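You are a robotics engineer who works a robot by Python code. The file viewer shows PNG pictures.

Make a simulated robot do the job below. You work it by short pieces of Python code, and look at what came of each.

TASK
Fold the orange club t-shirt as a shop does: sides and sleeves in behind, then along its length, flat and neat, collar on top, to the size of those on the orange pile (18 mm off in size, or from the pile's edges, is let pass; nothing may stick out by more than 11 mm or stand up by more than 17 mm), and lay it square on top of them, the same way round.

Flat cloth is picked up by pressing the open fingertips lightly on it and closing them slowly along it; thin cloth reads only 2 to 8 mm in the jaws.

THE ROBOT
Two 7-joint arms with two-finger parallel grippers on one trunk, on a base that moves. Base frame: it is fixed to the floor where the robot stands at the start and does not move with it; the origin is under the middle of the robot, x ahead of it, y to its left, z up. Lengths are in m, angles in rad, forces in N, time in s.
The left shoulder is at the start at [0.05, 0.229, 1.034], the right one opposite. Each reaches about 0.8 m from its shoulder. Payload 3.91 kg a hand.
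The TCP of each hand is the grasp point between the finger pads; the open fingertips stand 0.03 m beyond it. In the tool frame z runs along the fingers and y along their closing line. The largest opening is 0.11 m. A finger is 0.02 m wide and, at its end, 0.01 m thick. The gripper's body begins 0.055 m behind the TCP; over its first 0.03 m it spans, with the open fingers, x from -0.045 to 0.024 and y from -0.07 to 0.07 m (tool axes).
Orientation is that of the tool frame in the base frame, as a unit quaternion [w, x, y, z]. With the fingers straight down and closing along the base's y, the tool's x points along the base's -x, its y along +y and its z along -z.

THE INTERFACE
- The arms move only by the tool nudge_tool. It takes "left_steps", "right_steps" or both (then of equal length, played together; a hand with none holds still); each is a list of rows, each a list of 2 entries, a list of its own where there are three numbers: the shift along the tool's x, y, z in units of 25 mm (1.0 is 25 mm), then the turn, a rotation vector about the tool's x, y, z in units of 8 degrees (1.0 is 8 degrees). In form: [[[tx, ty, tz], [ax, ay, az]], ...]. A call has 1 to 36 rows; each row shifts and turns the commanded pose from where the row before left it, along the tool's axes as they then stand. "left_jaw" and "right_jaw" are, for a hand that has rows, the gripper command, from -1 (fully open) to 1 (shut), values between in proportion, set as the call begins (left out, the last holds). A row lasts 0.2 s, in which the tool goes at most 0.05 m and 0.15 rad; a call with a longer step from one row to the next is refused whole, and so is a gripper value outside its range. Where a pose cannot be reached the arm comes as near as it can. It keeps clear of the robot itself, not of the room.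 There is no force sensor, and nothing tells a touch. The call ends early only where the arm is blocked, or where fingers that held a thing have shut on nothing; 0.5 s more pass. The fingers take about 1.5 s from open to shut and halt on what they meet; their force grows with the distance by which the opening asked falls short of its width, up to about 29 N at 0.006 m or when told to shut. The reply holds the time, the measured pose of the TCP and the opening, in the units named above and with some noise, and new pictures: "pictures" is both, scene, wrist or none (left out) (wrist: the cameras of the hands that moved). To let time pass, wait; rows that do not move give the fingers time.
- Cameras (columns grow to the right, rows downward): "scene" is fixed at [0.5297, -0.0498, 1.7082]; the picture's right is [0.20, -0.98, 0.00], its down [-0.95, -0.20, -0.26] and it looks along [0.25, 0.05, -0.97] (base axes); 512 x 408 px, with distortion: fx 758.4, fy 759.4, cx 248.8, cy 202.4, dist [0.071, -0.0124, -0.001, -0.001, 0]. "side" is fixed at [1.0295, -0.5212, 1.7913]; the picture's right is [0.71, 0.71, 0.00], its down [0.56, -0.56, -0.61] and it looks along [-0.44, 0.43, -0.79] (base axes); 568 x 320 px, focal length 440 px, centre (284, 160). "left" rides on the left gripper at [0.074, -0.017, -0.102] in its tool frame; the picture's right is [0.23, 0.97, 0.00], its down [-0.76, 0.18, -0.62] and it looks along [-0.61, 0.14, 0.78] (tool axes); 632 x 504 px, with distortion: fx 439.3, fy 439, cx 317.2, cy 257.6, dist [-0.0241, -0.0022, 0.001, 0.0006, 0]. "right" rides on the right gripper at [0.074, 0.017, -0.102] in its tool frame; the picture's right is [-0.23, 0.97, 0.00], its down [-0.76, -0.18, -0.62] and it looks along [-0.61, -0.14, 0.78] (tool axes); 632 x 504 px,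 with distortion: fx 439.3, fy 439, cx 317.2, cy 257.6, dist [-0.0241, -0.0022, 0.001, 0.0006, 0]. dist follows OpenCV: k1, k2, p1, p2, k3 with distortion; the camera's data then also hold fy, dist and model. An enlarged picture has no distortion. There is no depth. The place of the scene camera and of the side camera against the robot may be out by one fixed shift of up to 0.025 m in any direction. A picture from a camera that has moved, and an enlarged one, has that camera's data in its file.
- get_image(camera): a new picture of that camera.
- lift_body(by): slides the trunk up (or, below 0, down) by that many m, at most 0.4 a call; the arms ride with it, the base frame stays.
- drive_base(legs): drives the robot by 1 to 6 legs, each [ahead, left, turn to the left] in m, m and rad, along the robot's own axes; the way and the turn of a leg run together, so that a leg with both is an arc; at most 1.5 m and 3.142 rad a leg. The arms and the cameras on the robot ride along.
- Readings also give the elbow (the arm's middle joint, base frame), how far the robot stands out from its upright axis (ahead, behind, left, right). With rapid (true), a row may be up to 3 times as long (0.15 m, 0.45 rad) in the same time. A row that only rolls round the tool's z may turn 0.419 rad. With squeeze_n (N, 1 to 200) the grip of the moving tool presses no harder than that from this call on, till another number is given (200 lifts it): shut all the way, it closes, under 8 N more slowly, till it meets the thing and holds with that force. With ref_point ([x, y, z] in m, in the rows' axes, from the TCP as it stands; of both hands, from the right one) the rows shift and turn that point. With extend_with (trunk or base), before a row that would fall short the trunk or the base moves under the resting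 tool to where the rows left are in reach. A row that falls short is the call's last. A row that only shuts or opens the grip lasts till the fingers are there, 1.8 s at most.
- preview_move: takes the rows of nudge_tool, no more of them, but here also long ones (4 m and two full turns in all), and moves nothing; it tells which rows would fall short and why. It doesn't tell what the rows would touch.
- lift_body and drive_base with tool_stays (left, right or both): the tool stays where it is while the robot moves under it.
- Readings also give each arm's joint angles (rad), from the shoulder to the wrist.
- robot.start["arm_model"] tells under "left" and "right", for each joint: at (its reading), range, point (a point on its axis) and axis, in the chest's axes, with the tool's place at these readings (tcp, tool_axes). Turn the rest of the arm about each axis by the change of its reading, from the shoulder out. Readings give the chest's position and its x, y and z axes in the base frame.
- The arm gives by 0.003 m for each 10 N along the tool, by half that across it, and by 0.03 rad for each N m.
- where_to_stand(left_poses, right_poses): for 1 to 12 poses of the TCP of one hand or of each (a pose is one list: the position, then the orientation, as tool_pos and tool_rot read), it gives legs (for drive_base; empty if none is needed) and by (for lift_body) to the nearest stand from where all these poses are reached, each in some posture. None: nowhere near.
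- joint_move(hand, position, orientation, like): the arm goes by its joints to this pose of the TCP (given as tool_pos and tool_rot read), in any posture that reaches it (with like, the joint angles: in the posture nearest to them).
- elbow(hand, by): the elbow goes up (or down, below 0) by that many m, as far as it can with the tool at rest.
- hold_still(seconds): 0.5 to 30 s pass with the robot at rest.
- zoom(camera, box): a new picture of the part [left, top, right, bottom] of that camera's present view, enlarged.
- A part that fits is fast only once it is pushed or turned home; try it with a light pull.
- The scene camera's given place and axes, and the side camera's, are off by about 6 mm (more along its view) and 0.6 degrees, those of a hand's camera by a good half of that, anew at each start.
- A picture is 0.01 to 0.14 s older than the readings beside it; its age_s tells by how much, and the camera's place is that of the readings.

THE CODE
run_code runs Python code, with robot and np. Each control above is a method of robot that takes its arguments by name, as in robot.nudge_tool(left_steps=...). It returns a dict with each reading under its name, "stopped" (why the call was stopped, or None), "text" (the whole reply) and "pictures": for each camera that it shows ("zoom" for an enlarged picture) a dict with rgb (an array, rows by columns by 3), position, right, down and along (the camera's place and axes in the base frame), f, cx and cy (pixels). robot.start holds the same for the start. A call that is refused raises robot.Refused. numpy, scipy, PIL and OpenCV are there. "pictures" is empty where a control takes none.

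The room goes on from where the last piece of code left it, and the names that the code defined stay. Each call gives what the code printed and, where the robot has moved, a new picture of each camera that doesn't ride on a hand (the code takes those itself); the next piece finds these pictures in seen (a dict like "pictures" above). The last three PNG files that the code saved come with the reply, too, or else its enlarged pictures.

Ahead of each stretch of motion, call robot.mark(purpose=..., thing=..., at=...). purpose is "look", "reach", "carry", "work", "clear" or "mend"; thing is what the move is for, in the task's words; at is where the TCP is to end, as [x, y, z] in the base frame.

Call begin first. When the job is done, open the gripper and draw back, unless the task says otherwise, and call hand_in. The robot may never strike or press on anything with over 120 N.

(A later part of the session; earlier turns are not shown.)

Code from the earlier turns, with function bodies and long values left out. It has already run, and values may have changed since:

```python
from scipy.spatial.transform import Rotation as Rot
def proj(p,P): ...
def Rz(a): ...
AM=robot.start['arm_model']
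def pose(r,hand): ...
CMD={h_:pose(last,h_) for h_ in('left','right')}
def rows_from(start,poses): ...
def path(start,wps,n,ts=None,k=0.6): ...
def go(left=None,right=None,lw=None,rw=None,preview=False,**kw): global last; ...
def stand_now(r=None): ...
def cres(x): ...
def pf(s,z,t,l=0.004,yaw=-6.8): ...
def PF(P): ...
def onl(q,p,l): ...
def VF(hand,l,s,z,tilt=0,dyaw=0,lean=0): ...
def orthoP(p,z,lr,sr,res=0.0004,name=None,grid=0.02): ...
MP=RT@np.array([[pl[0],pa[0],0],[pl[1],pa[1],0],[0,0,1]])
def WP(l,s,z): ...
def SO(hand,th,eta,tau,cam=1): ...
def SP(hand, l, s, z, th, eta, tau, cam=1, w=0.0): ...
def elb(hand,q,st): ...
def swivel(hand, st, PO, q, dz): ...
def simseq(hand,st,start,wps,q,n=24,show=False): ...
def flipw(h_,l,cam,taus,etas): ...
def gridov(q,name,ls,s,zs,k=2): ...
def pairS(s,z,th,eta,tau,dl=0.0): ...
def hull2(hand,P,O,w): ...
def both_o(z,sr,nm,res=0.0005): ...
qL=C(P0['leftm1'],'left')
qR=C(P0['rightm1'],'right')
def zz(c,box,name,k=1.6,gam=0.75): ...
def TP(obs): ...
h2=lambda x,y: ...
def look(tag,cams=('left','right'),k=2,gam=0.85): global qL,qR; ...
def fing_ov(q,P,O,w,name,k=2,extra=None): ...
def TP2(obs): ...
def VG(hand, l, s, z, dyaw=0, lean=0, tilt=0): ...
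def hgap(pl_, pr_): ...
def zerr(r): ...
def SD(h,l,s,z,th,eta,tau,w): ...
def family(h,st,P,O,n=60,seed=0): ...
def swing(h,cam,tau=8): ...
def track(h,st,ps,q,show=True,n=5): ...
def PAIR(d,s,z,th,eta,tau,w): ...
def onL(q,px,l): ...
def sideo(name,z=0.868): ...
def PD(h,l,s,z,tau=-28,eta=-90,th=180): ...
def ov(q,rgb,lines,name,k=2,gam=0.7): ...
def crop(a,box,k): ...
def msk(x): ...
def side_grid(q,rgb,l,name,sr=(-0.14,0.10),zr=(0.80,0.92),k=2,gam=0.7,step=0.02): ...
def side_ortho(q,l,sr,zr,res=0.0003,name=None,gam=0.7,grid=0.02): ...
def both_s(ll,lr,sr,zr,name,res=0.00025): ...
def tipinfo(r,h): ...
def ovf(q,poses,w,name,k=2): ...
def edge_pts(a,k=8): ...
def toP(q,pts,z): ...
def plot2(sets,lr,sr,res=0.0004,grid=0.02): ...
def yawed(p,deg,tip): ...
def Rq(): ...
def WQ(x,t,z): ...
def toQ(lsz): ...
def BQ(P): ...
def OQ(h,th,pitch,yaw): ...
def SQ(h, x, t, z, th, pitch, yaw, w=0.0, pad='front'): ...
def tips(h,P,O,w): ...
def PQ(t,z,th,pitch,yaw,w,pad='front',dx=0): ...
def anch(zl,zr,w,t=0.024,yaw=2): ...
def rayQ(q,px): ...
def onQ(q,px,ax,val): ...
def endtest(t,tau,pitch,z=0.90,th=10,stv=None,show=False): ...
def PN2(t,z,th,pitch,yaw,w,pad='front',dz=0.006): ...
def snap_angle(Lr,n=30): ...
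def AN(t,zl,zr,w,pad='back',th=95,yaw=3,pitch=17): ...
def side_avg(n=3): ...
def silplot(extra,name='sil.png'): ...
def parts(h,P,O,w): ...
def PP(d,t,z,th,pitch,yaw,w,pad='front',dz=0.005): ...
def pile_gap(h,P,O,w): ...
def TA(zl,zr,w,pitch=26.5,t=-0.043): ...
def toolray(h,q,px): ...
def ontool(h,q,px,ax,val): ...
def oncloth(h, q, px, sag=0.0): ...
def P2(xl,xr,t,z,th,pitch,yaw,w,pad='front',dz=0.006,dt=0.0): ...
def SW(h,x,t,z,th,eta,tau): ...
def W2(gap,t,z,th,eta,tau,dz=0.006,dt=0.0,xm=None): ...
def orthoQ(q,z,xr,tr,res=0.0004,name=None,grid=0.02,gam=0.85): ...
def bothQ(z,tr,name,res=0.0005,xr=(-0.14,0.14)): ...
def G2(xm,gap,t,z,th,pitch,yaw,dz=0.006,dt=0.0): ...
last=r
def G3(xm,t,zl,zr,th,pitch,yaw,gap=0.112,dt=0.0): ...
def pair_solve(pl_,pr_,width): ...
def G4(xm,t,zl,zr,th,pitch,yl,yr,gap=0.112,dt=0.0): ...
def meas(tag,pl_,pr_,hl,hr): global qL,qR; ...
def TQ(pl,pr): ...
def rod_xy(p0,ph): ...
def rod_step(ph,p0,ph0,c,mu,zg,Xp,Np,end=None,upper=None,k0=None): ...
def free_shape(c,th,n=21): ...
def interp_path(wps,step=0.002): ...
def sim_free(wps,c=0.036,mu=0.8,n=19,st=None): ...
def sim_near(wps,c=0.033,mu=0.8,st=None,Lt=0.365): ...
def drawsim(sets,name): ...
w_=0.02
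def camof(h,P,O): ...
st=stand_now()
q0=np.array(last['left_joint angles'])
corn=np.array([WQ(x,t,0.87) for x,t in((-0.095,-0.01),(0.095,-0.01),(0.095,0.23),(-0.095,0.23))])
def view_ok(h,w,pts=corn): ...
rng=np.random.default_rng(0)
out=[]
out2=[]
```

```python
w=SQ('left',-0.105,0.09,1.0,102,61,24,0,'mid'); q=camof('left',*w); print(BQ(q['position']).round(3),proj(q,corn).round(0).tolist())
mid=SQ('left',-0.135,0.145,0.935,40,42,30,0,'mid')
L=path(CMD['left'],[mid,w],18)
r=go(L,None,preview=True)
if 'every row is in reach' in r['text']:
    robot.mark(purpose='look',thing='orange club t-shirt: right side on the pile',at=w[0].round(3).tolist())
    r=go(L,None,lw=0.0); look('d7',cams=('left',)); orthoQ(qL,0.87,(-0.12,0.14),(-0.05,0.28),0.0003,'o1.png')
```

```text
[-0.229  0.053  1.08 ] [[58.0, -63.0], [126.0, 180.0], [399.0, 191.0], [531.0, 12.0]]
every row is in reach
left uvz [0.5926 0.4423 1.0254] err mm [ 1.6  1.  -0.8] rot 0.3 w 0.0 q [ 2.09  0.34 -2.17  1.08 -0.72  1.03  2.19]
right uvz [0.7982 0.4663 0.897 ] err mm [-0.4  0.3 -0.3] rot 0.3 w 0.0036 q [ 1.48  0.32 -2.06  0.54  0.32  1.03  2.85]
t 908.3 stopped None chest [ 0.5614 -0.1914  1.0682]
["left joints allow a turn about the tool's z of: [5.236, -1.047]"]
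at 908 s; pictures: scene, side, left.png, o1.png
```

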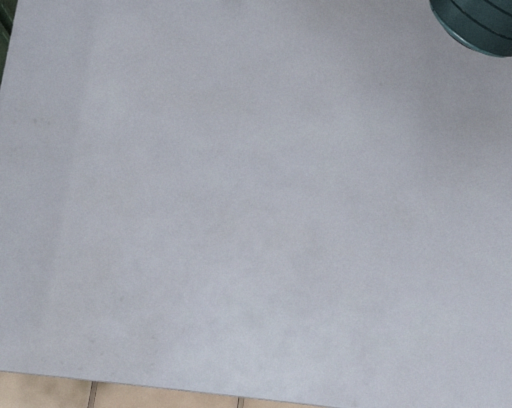

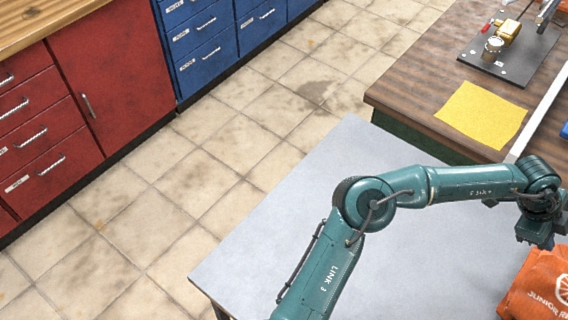

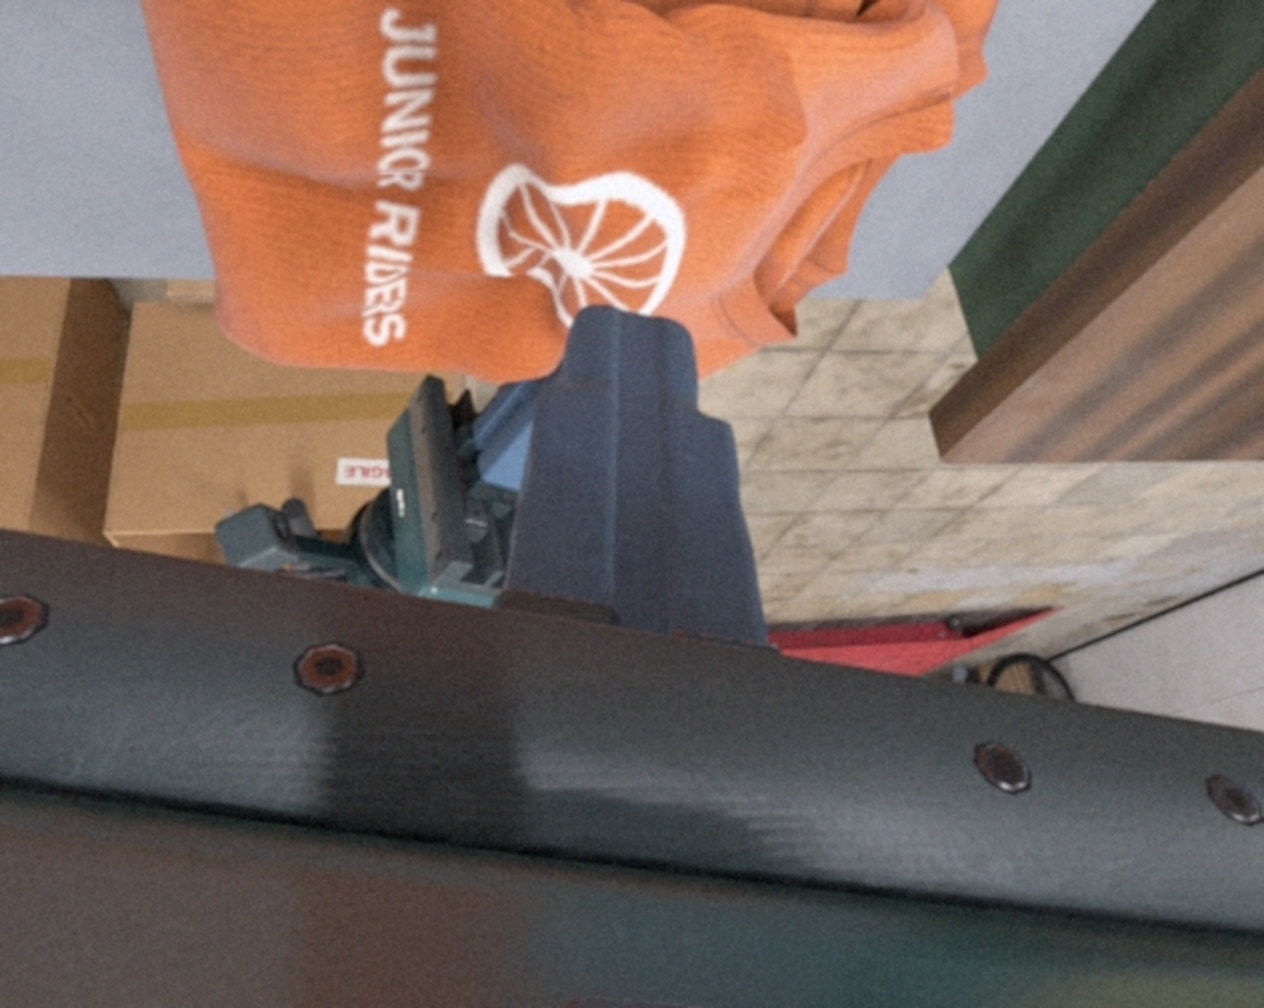

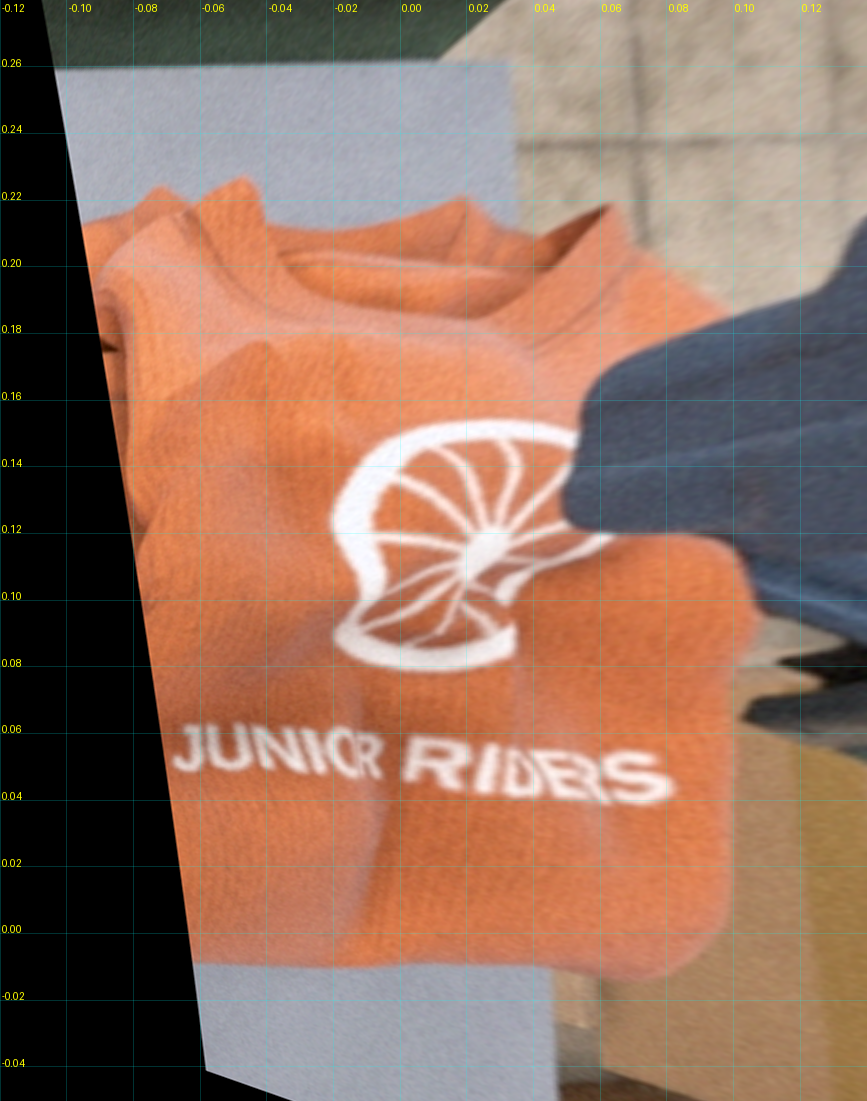

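```python
w=SQ('right',0.063,0.146,0.887,0,16,30,0,'mid'); print(pile_gap('right',*w,0.004))
R=path(CMD['right'],[w],6)
r=go(None,R,preview=True)
if 'every row is in reach' in r['text']:
    robot.mark(purpose='work',thing='orange club t-shirt: square the right side',at=w[0].round(3).tolist())
    r=go(None,R); print(zerr(r)); look('d8',cams=('right',)); orthoQ(qL,0.872,(-0.12,0.14),(-0.05,0.28),0.0003,'o1.png')
```

```text
(0.017, 0.84)
every row is in reach
left uvz [0.5924 0.4424 1.0252] err mm [ 1.4  1.1 -1. ] rot 0.2 w 0.0 q [ 2.09  0.34 -2.17  1.08 -0.72  1.03  2.2 ]
right uvz [0.7985 0.481  0.8953] err mm [-0.3 -0.2  0. ] rot 0.4 w 0.0036 q [ 1.46  0.24 -2.06  0.4   0.29  1.05  2.8 ]
t 909.8 stopped None chest [ 0.5614 -0.1914  1.0682]
["right joints allow a turn about the tool's z of: [0.175, -5.934]"]
{'left': -1.0, 'right': 0.0}
at 910 s; pictures: scene, side, right.png, o1.png
```

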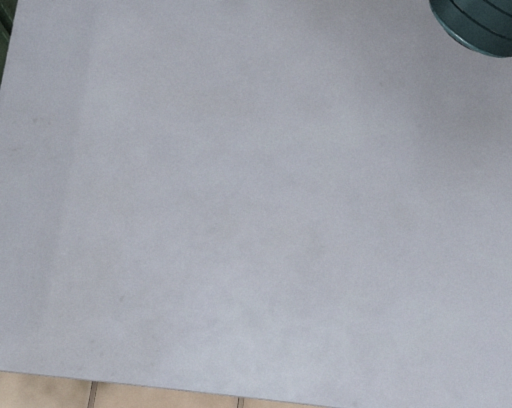

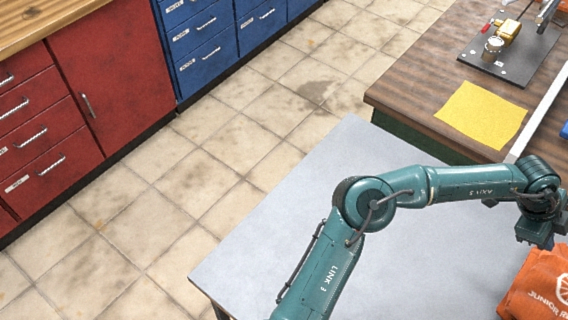

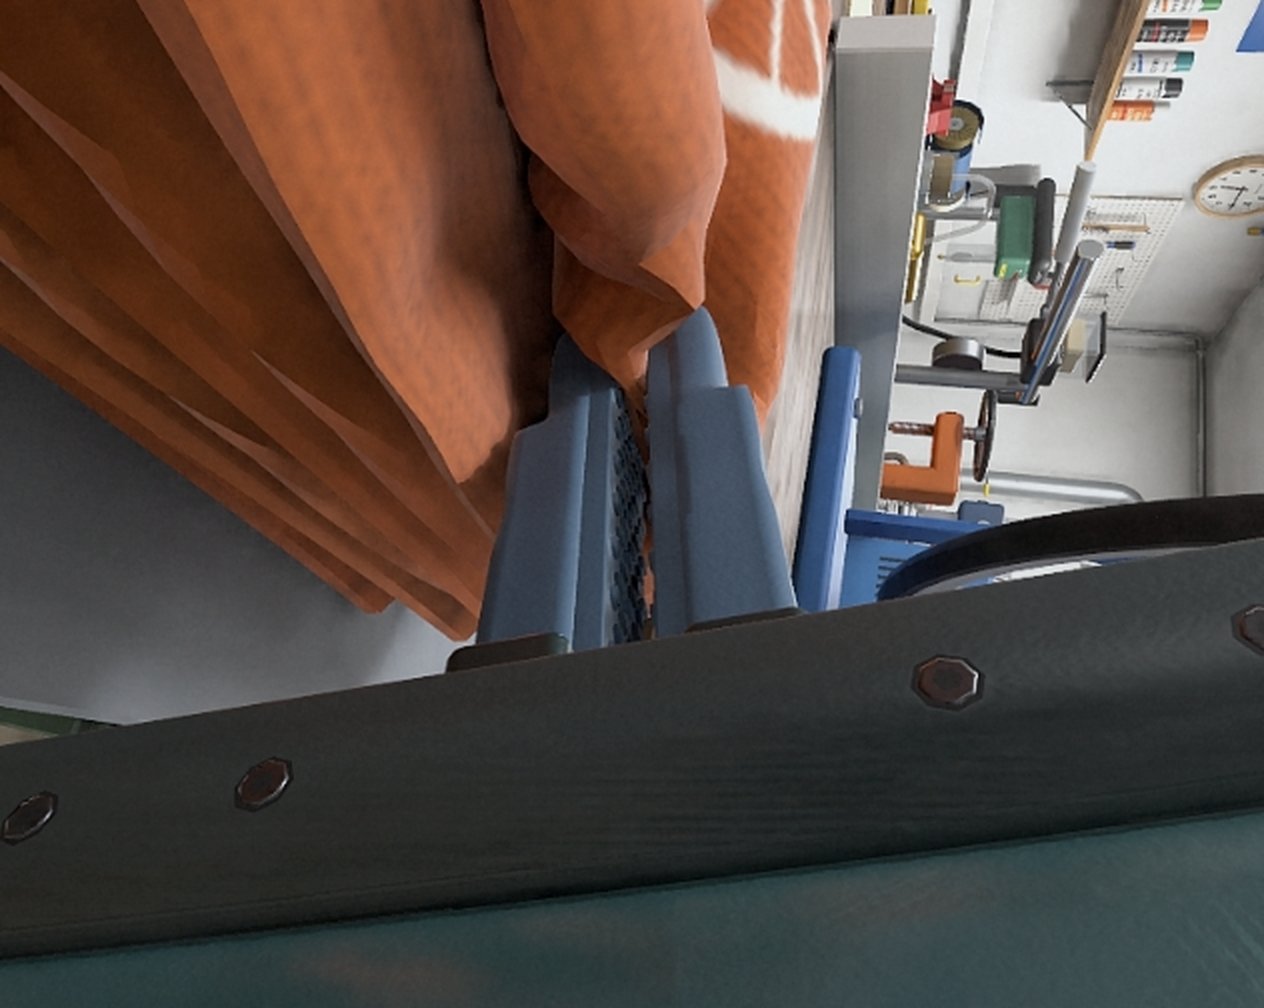

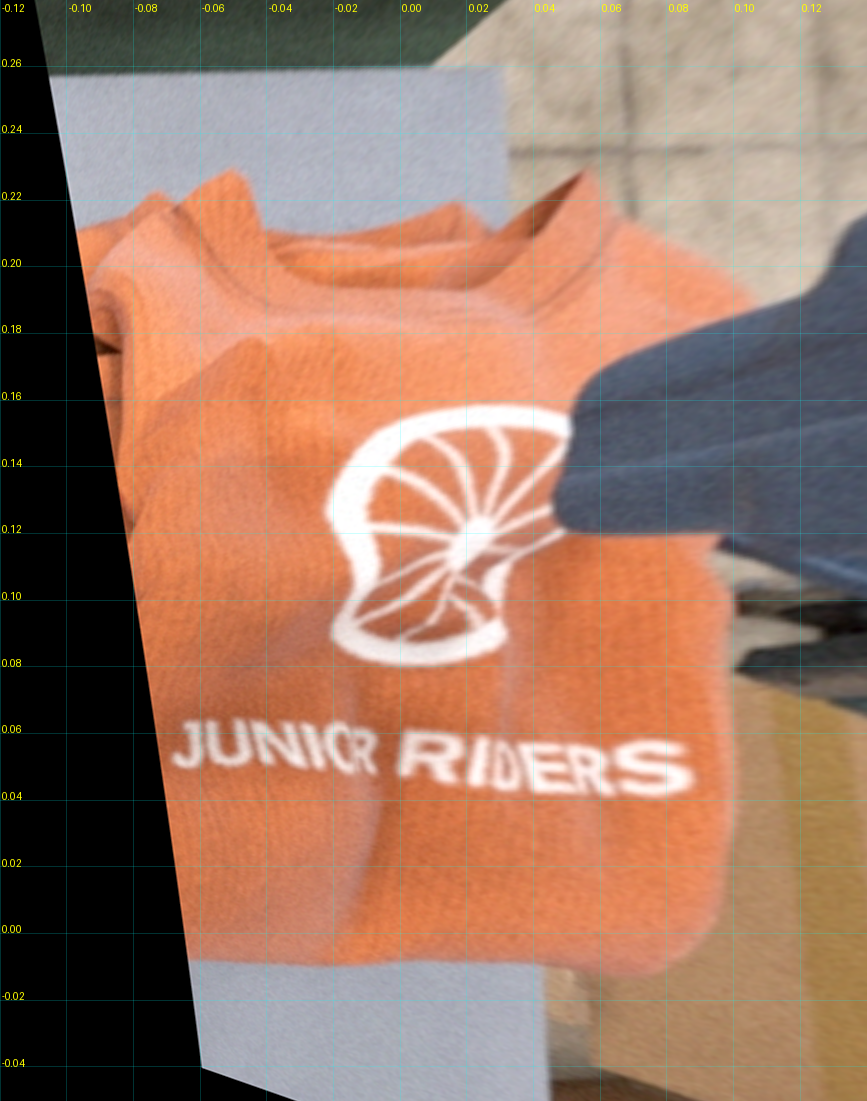

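```python
print(tips('right',*CMD['right'],0.004))
wr=[SQ('right',0.065,0.146,0.884,1,19,31,w_,'back'),SQ('right',0.078,0.153,0.8845,2,24,35,w_,'back'),SQ('right',0.098,0.160,0.887,4,28,39,w_,'back'),SQ('right',0.120,0.158,0.894,8,30,40,w_,'back')]
for w in wr: print(pile_gap('right',*w,w_), BQ(w[0]).round(4))
R=path(CMD['right'],wr[:1],3)+path(wr[0],wr[1:],9)
r=go(None,R,preview=True)
if 'every row is in reach' in r['text']:
    robot.mark(purpose='clear',thing='orange club t-shirt: let go on the right',at=wr[-1][0].round(3).tolist())
    r=go(None,R,rw=w_); print(zerr(r))
    look('d9'); orthoQ(qL,0.872,(-0.12,0.14),(-0.05,0.28),0.0003,'o1.png')
```

```text
[array([0.0636, 0.146 , 0.8851]), array([0.0624, 0.146 , 0.8889])]
(0.016, 0.851) [0.0855 0.1312 0.903 ]
(0.016, 0.86) [0.0955 0.137  0.9054]
(0.018, 0.87) [0.1126 0.1428 0.9091]
(0.033, 0.881) [0.1334 0.1402 0.9165]
every row is in reach
left uvz [0.5924 0.4424 1.0252] err mm [ 1.4  1.1 -1. ] rot 0.2 w 0.0 q [ 2.09  0.34 -2.17  1.08 -0.72  1.02  2.19]
right uvz [0.8445 0.4881 0.9159] err mm [-0.  -0.1 -0.6] rot 0.2 w 0.0198 q [ 1.66  0.33 -2.27  0.61  0.17  0.84  2.7 ]
t 913.0 stopped None chest [ 0.5613 -0.1914  1.069 ]
["right joints allow a turn about the tool's z of: [0.349, -5.934]"]
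{'left': -1.0, 'right': -0.6}
at 913 s; pictures: scene, side, left.png, right.png, o1.png
```

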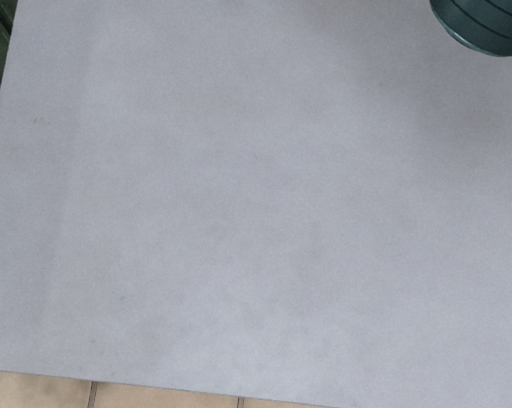

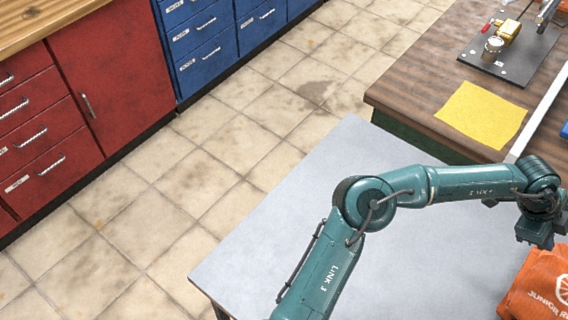

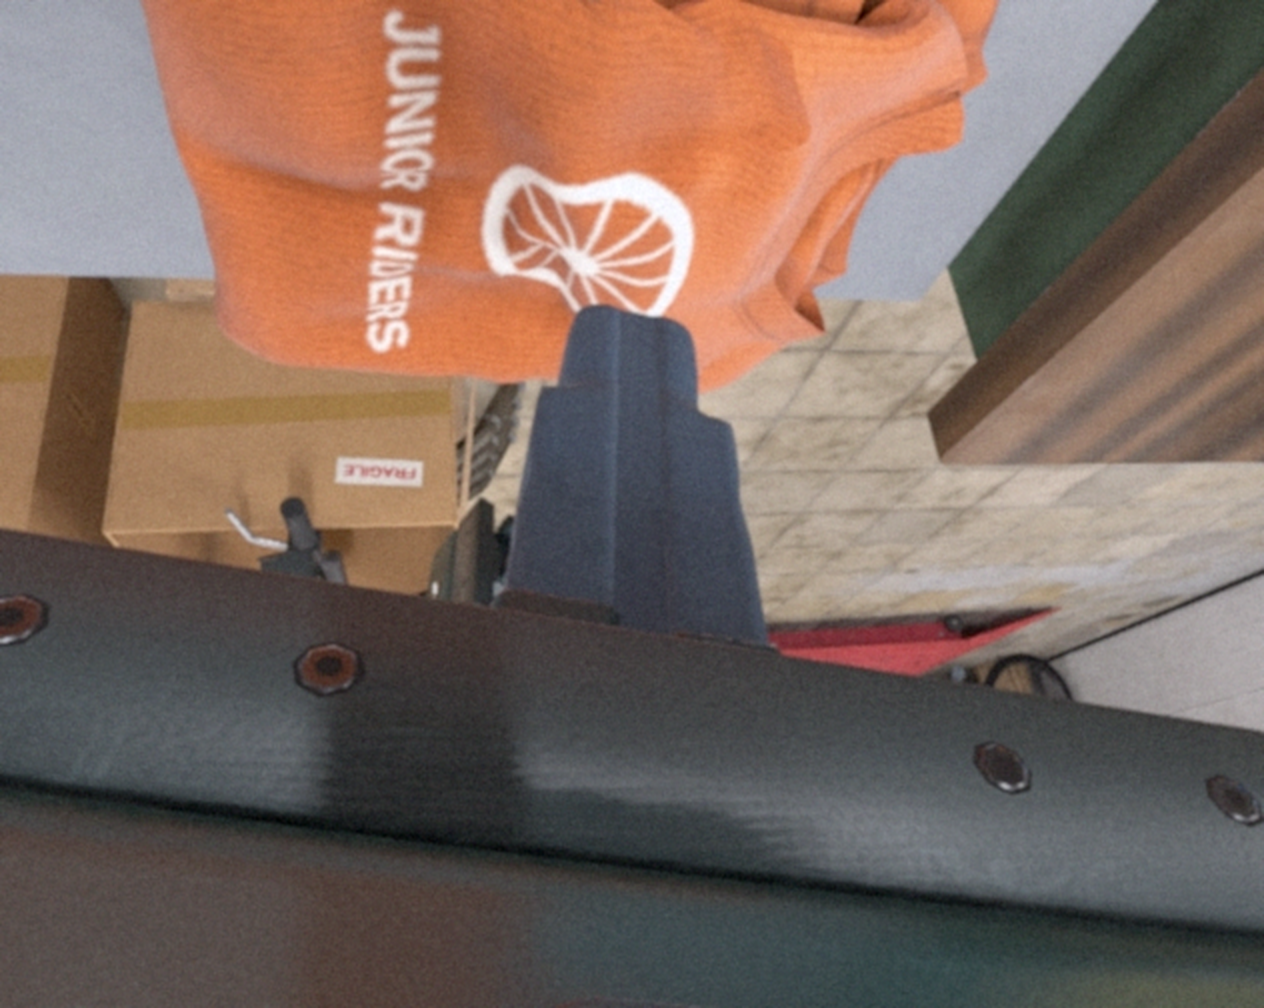

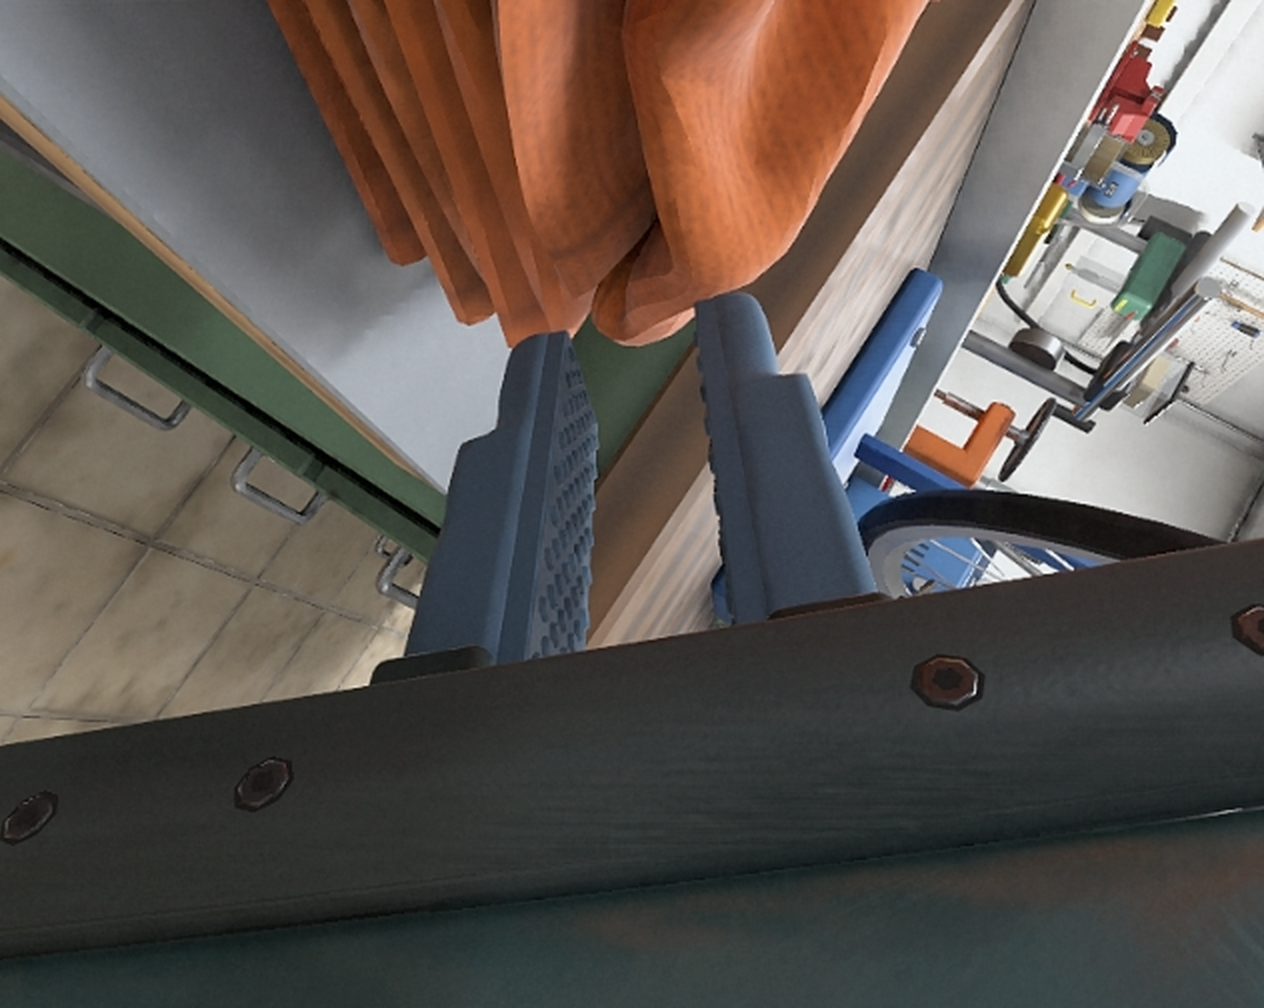

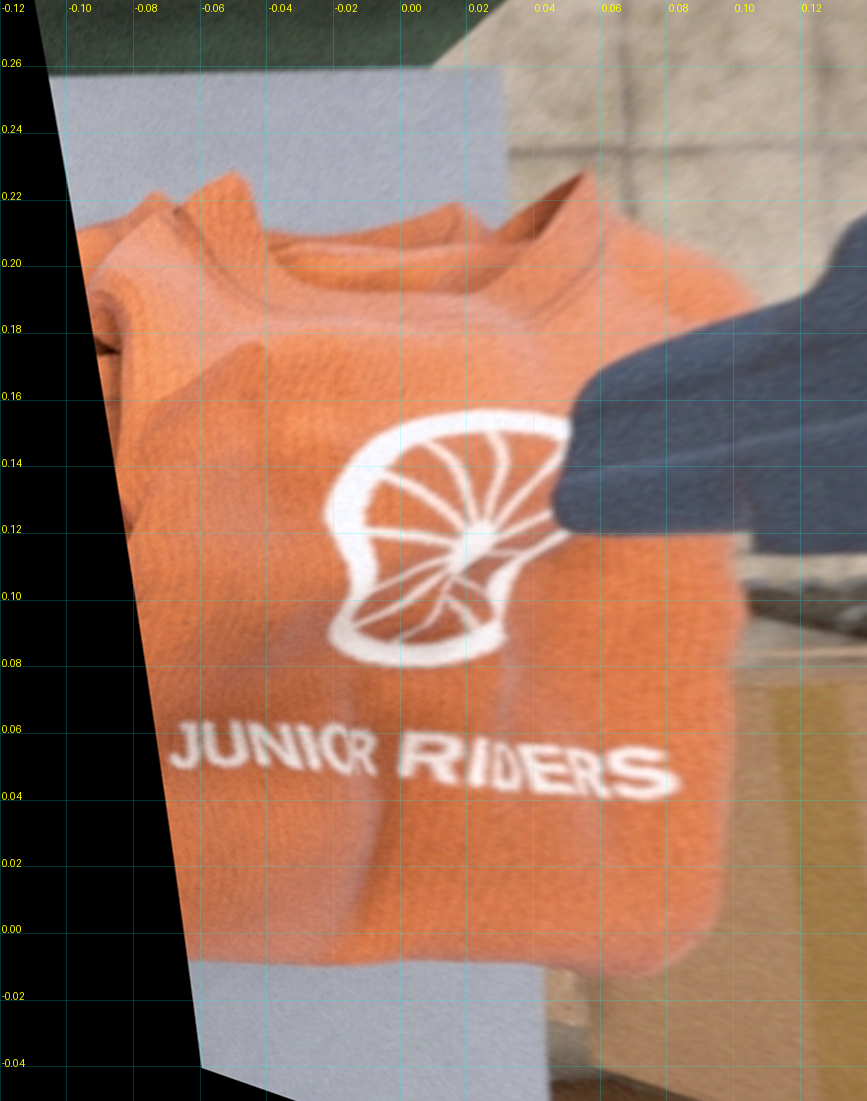

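```python
def clear(h,w,wd=0.0):
    cam,body,fin=parts(h,*w,wd); s=-1 if h=='left' else 1
    return dict(cam_z=cam[:,2].min().round(3),body_x=(s*body[:,0]).min().round(3),body_z=body[:,2].min().round(3),fin_x=(s*fin[:,0]).min().round(4),fin_z=fin[:,2].min().round(3))
sL=SQ('left',-0.116,0.10,0.821,90,42,12,0,'mid'); sR=SQ('right',0.118,0.10,0.829,90,42,26,0,'mid')
mL=[SQ('left',-0.14,0.095,0.92,96,52,18,0,'mid'),SQ('left',-0.128,0.10,0.85,91,44,13,0,'mid')]
mR=[SQ('right',0.138,0.13,0.885,40,36,34,0,'mid'),SQ('right',0.13,0.105,0.85,80,41,28,0,'mid')]
L=path(CMD['left'],mL+[sL],16); R=path(CMD['right'],mR+[sR],16)
for a,b in list(zip(L,R))[::3]: print(clear('left',a),clear('right',b))
r=go(L,R,preview=True)
st=stand_now()
for h,s_,m_ in(('left',sL,mL),('right',sR,mR)):
    e=(s_[0]+WP(-0.016,-0.058,0)-WP(0,0,0),Rz(-6.2)@s_[1])
    print(h); track(h,st,[CMD[h]]+m_+[s_,e],np.array(last[h+'_joint angles']))
print(MP)
```

```text
{'cam_z': np.float64(1.055), 'body_x': np.float64(0.106), 'body_z': np.float64(1.044), 'fin_x': np.float64(0.1), 'fin_z': np.float64(0.991)} {'cam_z': np.float64(0.924), 'body_x': np.float64(0.119), 'body_z': np.float64(0.881), 'fin_x': np.float64(0.1087), 'fin_z': np.float64(0.89)}
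{'cam_z': np.float64(1.024), 'body_x': np.float64(0.127), 'body_z': np.float64(1.019), 'fin_x': np.float64(0.1175), 'fin_z': np.float64(0.966)} {'cam_z': np.float64(0.914), 'body_x': np.float64(0.134), 'body_z': np.float64(0.883), 'fin_x': np.float64(0.1244), 'fin_z': np.float64(0.884)}
{'cam_z': np.float64(0.976), 'body_x': np.float64(0.146), 'body_z': np.float64(0.979), 'fin_x': np.float64(0.1312), 'fin_z': np.float64(0.927)} {'cam_z': np.float64(0.897), 'body_x': np.float64(0.141), 'body_z': np.float64(0.884), 'fin_x': np.float64(0.1314), 'fin_z': np.float64(0.872)}
{'cam_z': np.float64(0.918), 'body_x': np.float64(0.151), 'body_z': np.float64(0.932), 'fin_x': np.float64(0.1282), 'fin_z': np.float64(0.882)} {'cam_z': np.float64(0.875), 'body_x': np.float64(0.137), 'body_z': np.float64(0.88), 'fin_x': np.float64(0.1254), 'fin_z': np.float64(0.854)}
{'cam_z': np.float64(0.866), 'body_x': np.float64(0.15), 'body_z': np.float64(0.888), 'fin_x': np.float64(0.1201), 'fin_z': np.float64(0.84)} {'cam_z': np.float64(0.856), 'body_x': np.float64(0.134), 'body_z': np.float64(0.875), 'fin_x': np.float64(0.1183), 'fin_z': np.float64(0.836)}
{'cam_z': np.float64(0.835), 'body_x': np.float64(0.142), 'body_z': np.float64(0.86), 'fin_x': np.float64(0.109), 'fin_z': np.float64(0.814)} {'cam_z': np.float64(0.843), 'body_x': np.float64(0.13), 'body_z': np.float64(0.868), 'fin_x': np.float64(0.1094), 'fin_z': np.float64(0.822)}
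every row is in reach
left
     0.0 [ 1.94  0.54 -2.16  1.23 -0.66  0.8   2.18] elb [0.26 0.19 1.16]
     0.0 [ 1.69  0.56 -2.04  1.14 -0.56  0.72  2.01] elb [0.25 0.2  1.09]
     0.0 [ 1.59  0.53 -1.99  1.09 -0.53  0.69  1.94] elb [0.26 0.2  1.07]
     0.0 [ 1.64  0.69 -2.02  1.36 -0.57  0.67  1.91] elb [0.22 0.18 1.08]
right
     0.0 [ 1.66  0.35 -2.28  0.57  0.05  0.99  2.34] elb [0.95 0.08 1.08]
     0.0 [ 1.63  0.37 -2.25  0.62 -0.07  1.02  1.82] elb [0.95 0.08 1.08]
     0.0 [ 1.59  0.35 -2.22  0.61 -0.11  1.02  1.61] elb [0.94 0.09 1.06]
     0.0 [ 1.79  0.56 -2.32  1.24 -0.15  0.59  1.74] elb [1.   0.04 1.11]
[[ 0.99922904  0.03925982  0.        ]
 [-0.03925982  0.99922904  0.        ]
 [ 0.          0.          1.        ]]
at 913 s; pictures: scene, side
```

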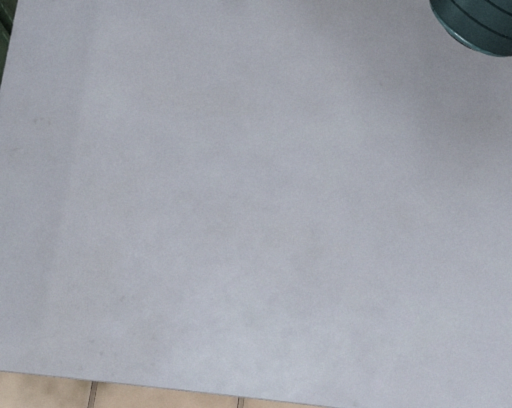

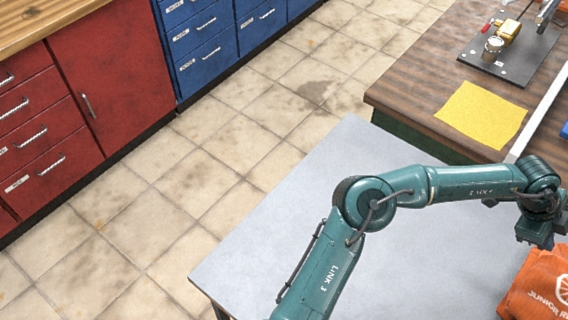

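```python
robot.mark(purpose='mend',thing='orange pile: take it by its sides to draw it back to its place',at=sR[0].round(3).tolist())
r=go(L,R,rw=0.0); print(zerr(r))
look('e1'); qS=zz('side',[468,220,568,320],'side.png',k=1.6)
```

```text
left uvz [0.5726 0.4549 0.8399] err mm [ 0.7  1.6 -1.2] rot 0.3 w 0.0 q [ 1.58  0.53 -1.98  1.07 -0.54  0.7   1.94]
right uvz [0.8468 0.4385 0.8483] err mm [-0.6  0.4 -0.8] rot 0.2 w 0.0 q [ 1.57  0.36 -2.13  0.6  -0.2   1.03  1.64]
t 916.6 stopped None chest [ 0.5613 -0.1914  1.0692]
["left joints allow a turn about the tool's z of: [5.236, -1.396]", "right joints allow a turn about the tool's z of: [1.396, -4.712]"]
{'left': -1.2, 'right': -0.8}
side.png (908, 512)
at 917 s; pictures: scene, side, left.png, right.png, side.png
```

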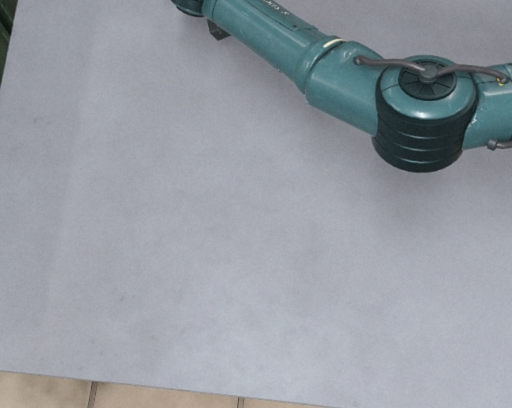

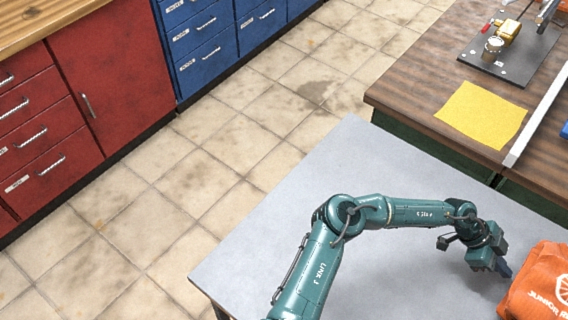

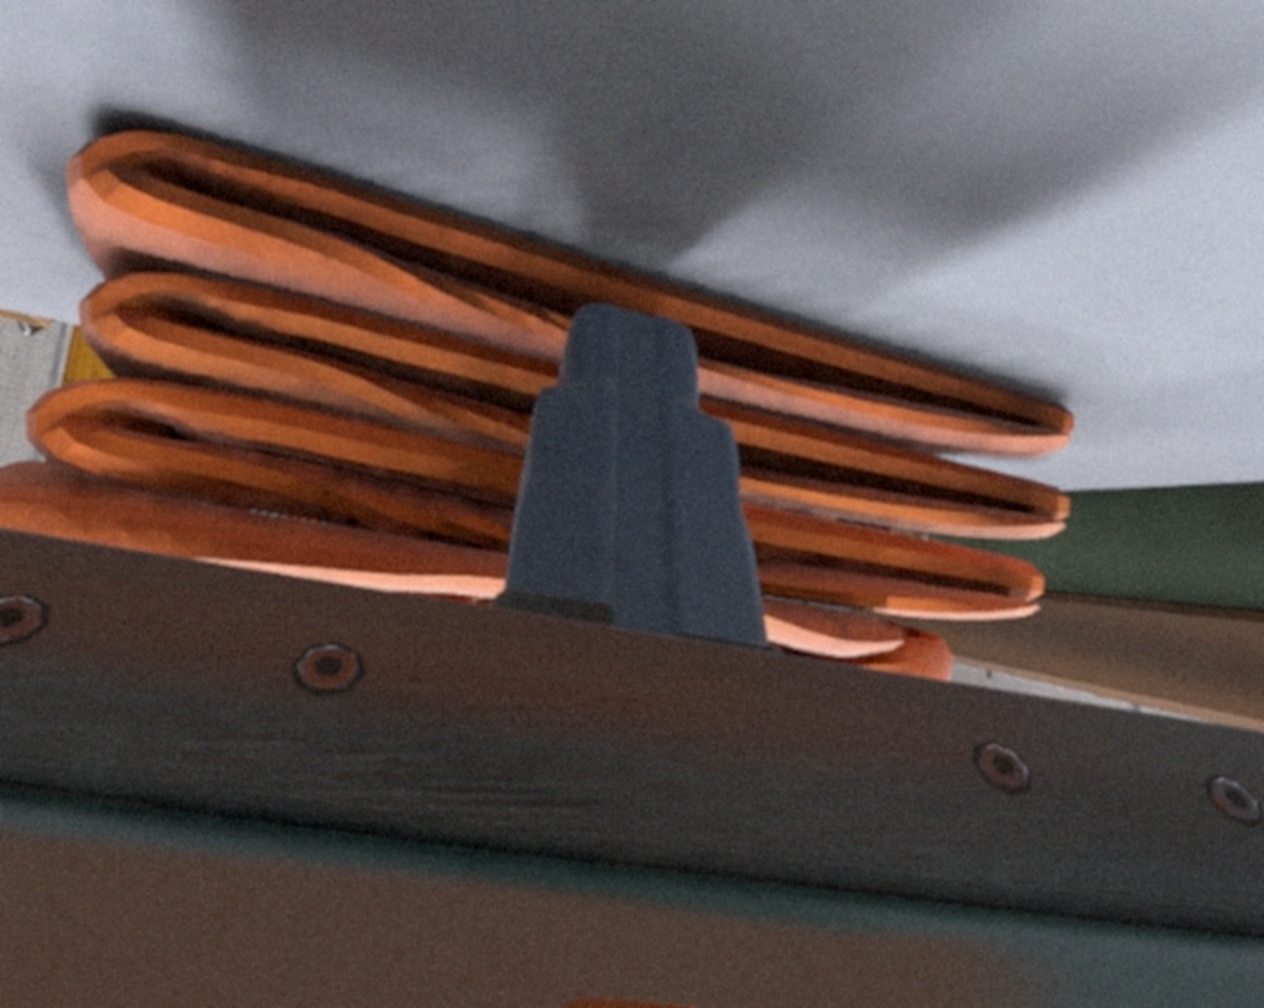

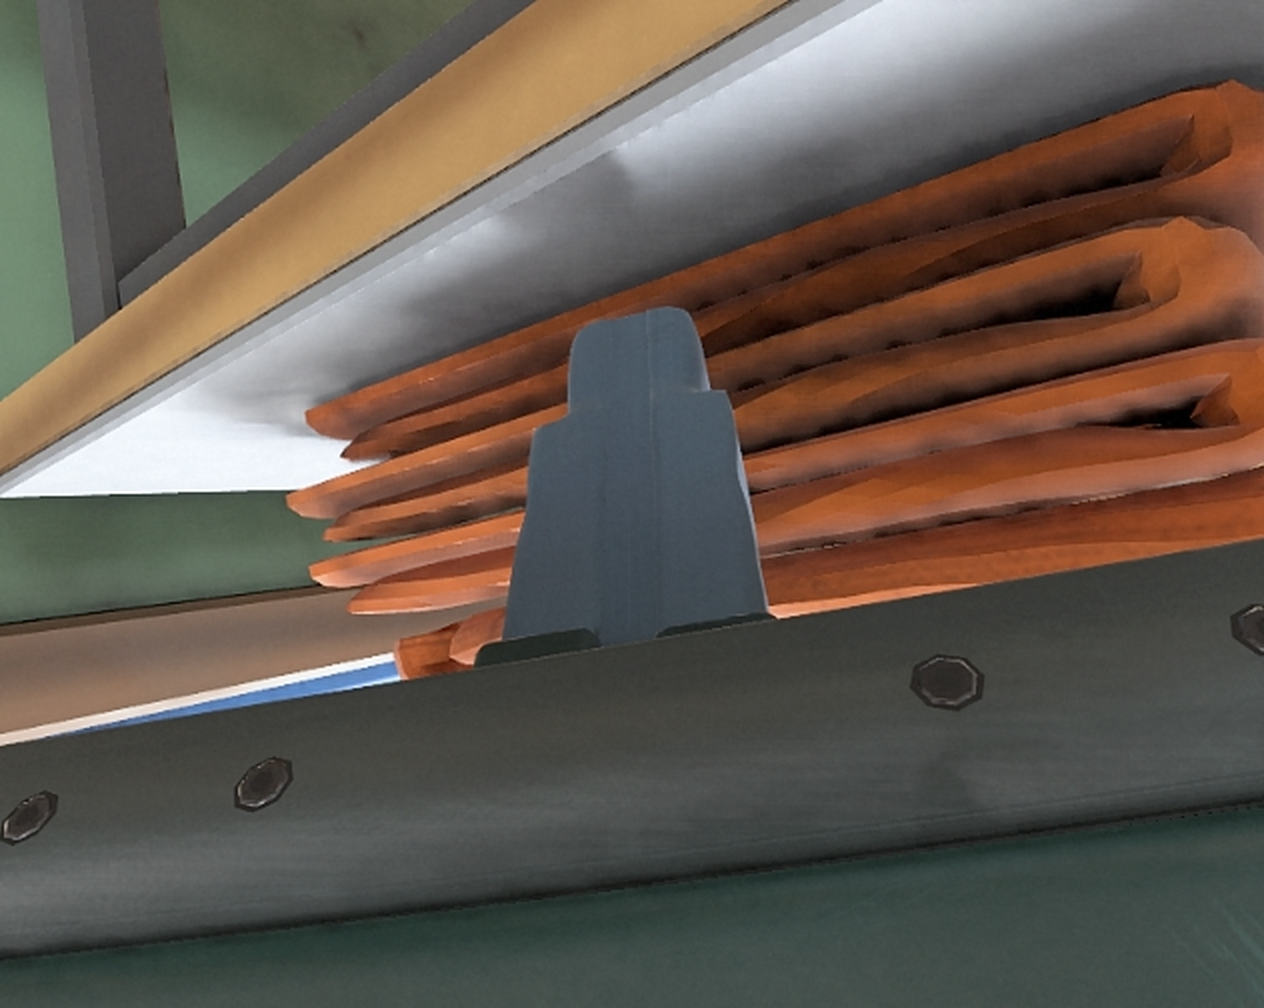

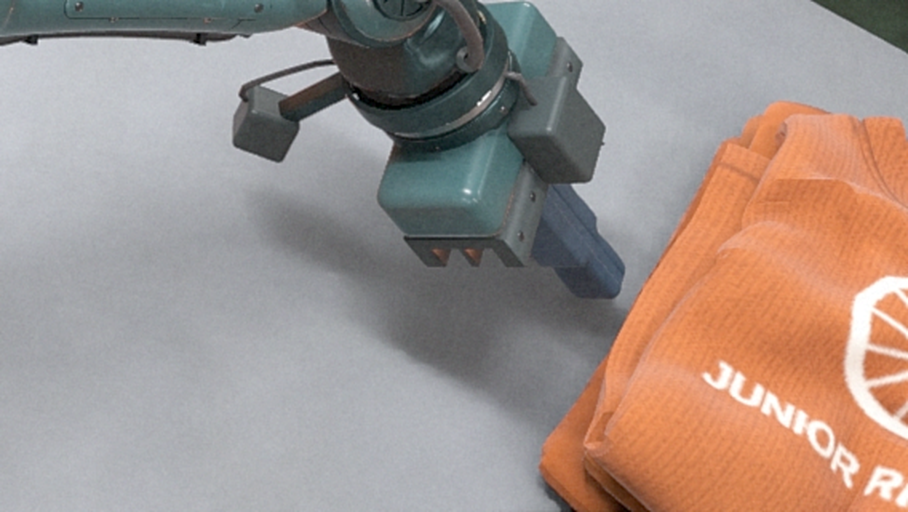

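```python
def errQ(r):
    return {h:((BQ(pose(r,h)[0])-BQ(CMD[h][0]))*1000).round(1).tolist()+[round(float(np.degrees(Rot.from_matrix(pose(r,h)[1]@CMD[h][1].T).magnitude())),2)] for h in('left','right')}
def tiperr(r):
    o={}
    for h in('left','right'):
        p,O=pose(r,h); o[h]=((BQ(p+O[:,2]*0.03)-BQ(CMD[h][0]+CMD[h][1][:,2]*0.03))*1000).round(1).tolist()
    return o
print('free',tiperr(last))
SQZ=lambda g:(SQ('left',-0.116+g,0.10,0.821,90,42,12,0,'mid'),SQ('right',0.118-g,0.10,0.829,90,42,26,0,'mid'))
a,b=SQZ(0.0145)
r=go(path(CMD['left'],[a],5),path(CMD['right'],[b],5)); print(tiperr(r))
look('e2'); qS=zz('side',[468,220,568,320],'side.png',k=1.6)
```

```text
free {'left': [0.6, 1.5, -1.2], 'right': [-0.7, 0.3, -0.7]}
left uvz [0.5833 0.4554 0.8404] err mm [-3.1  2.6 -0.7] rot 0.4 w 0.0 q [ 1.58  0.5  -1.98  1.06 -0.54  0.69  1.96]
right uvz [0.8365 0.4385 0.8485] err mm [ 3.6 -0.1 -0.6] rot 0.2 w 0.0 q [ 1.58  0.36 -2.14  0.65 -0.21  0.98  1.66]
t 917.9 stopped None chest [ 0.5612 -0.1915  1.0692]
["left joints allow a turn about the tool's z of: [5.236, -1.396]", "right joints allow a turn about the tool's z of: [1.396, -4.887]"]
{'left': [-3.3, 2.4, -0.8], 'right': [3.6, -0.0, -0.6]}
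side.png (908, 512)
at 918 s; pictures: scene, side, left.png, right.png, side.png
```

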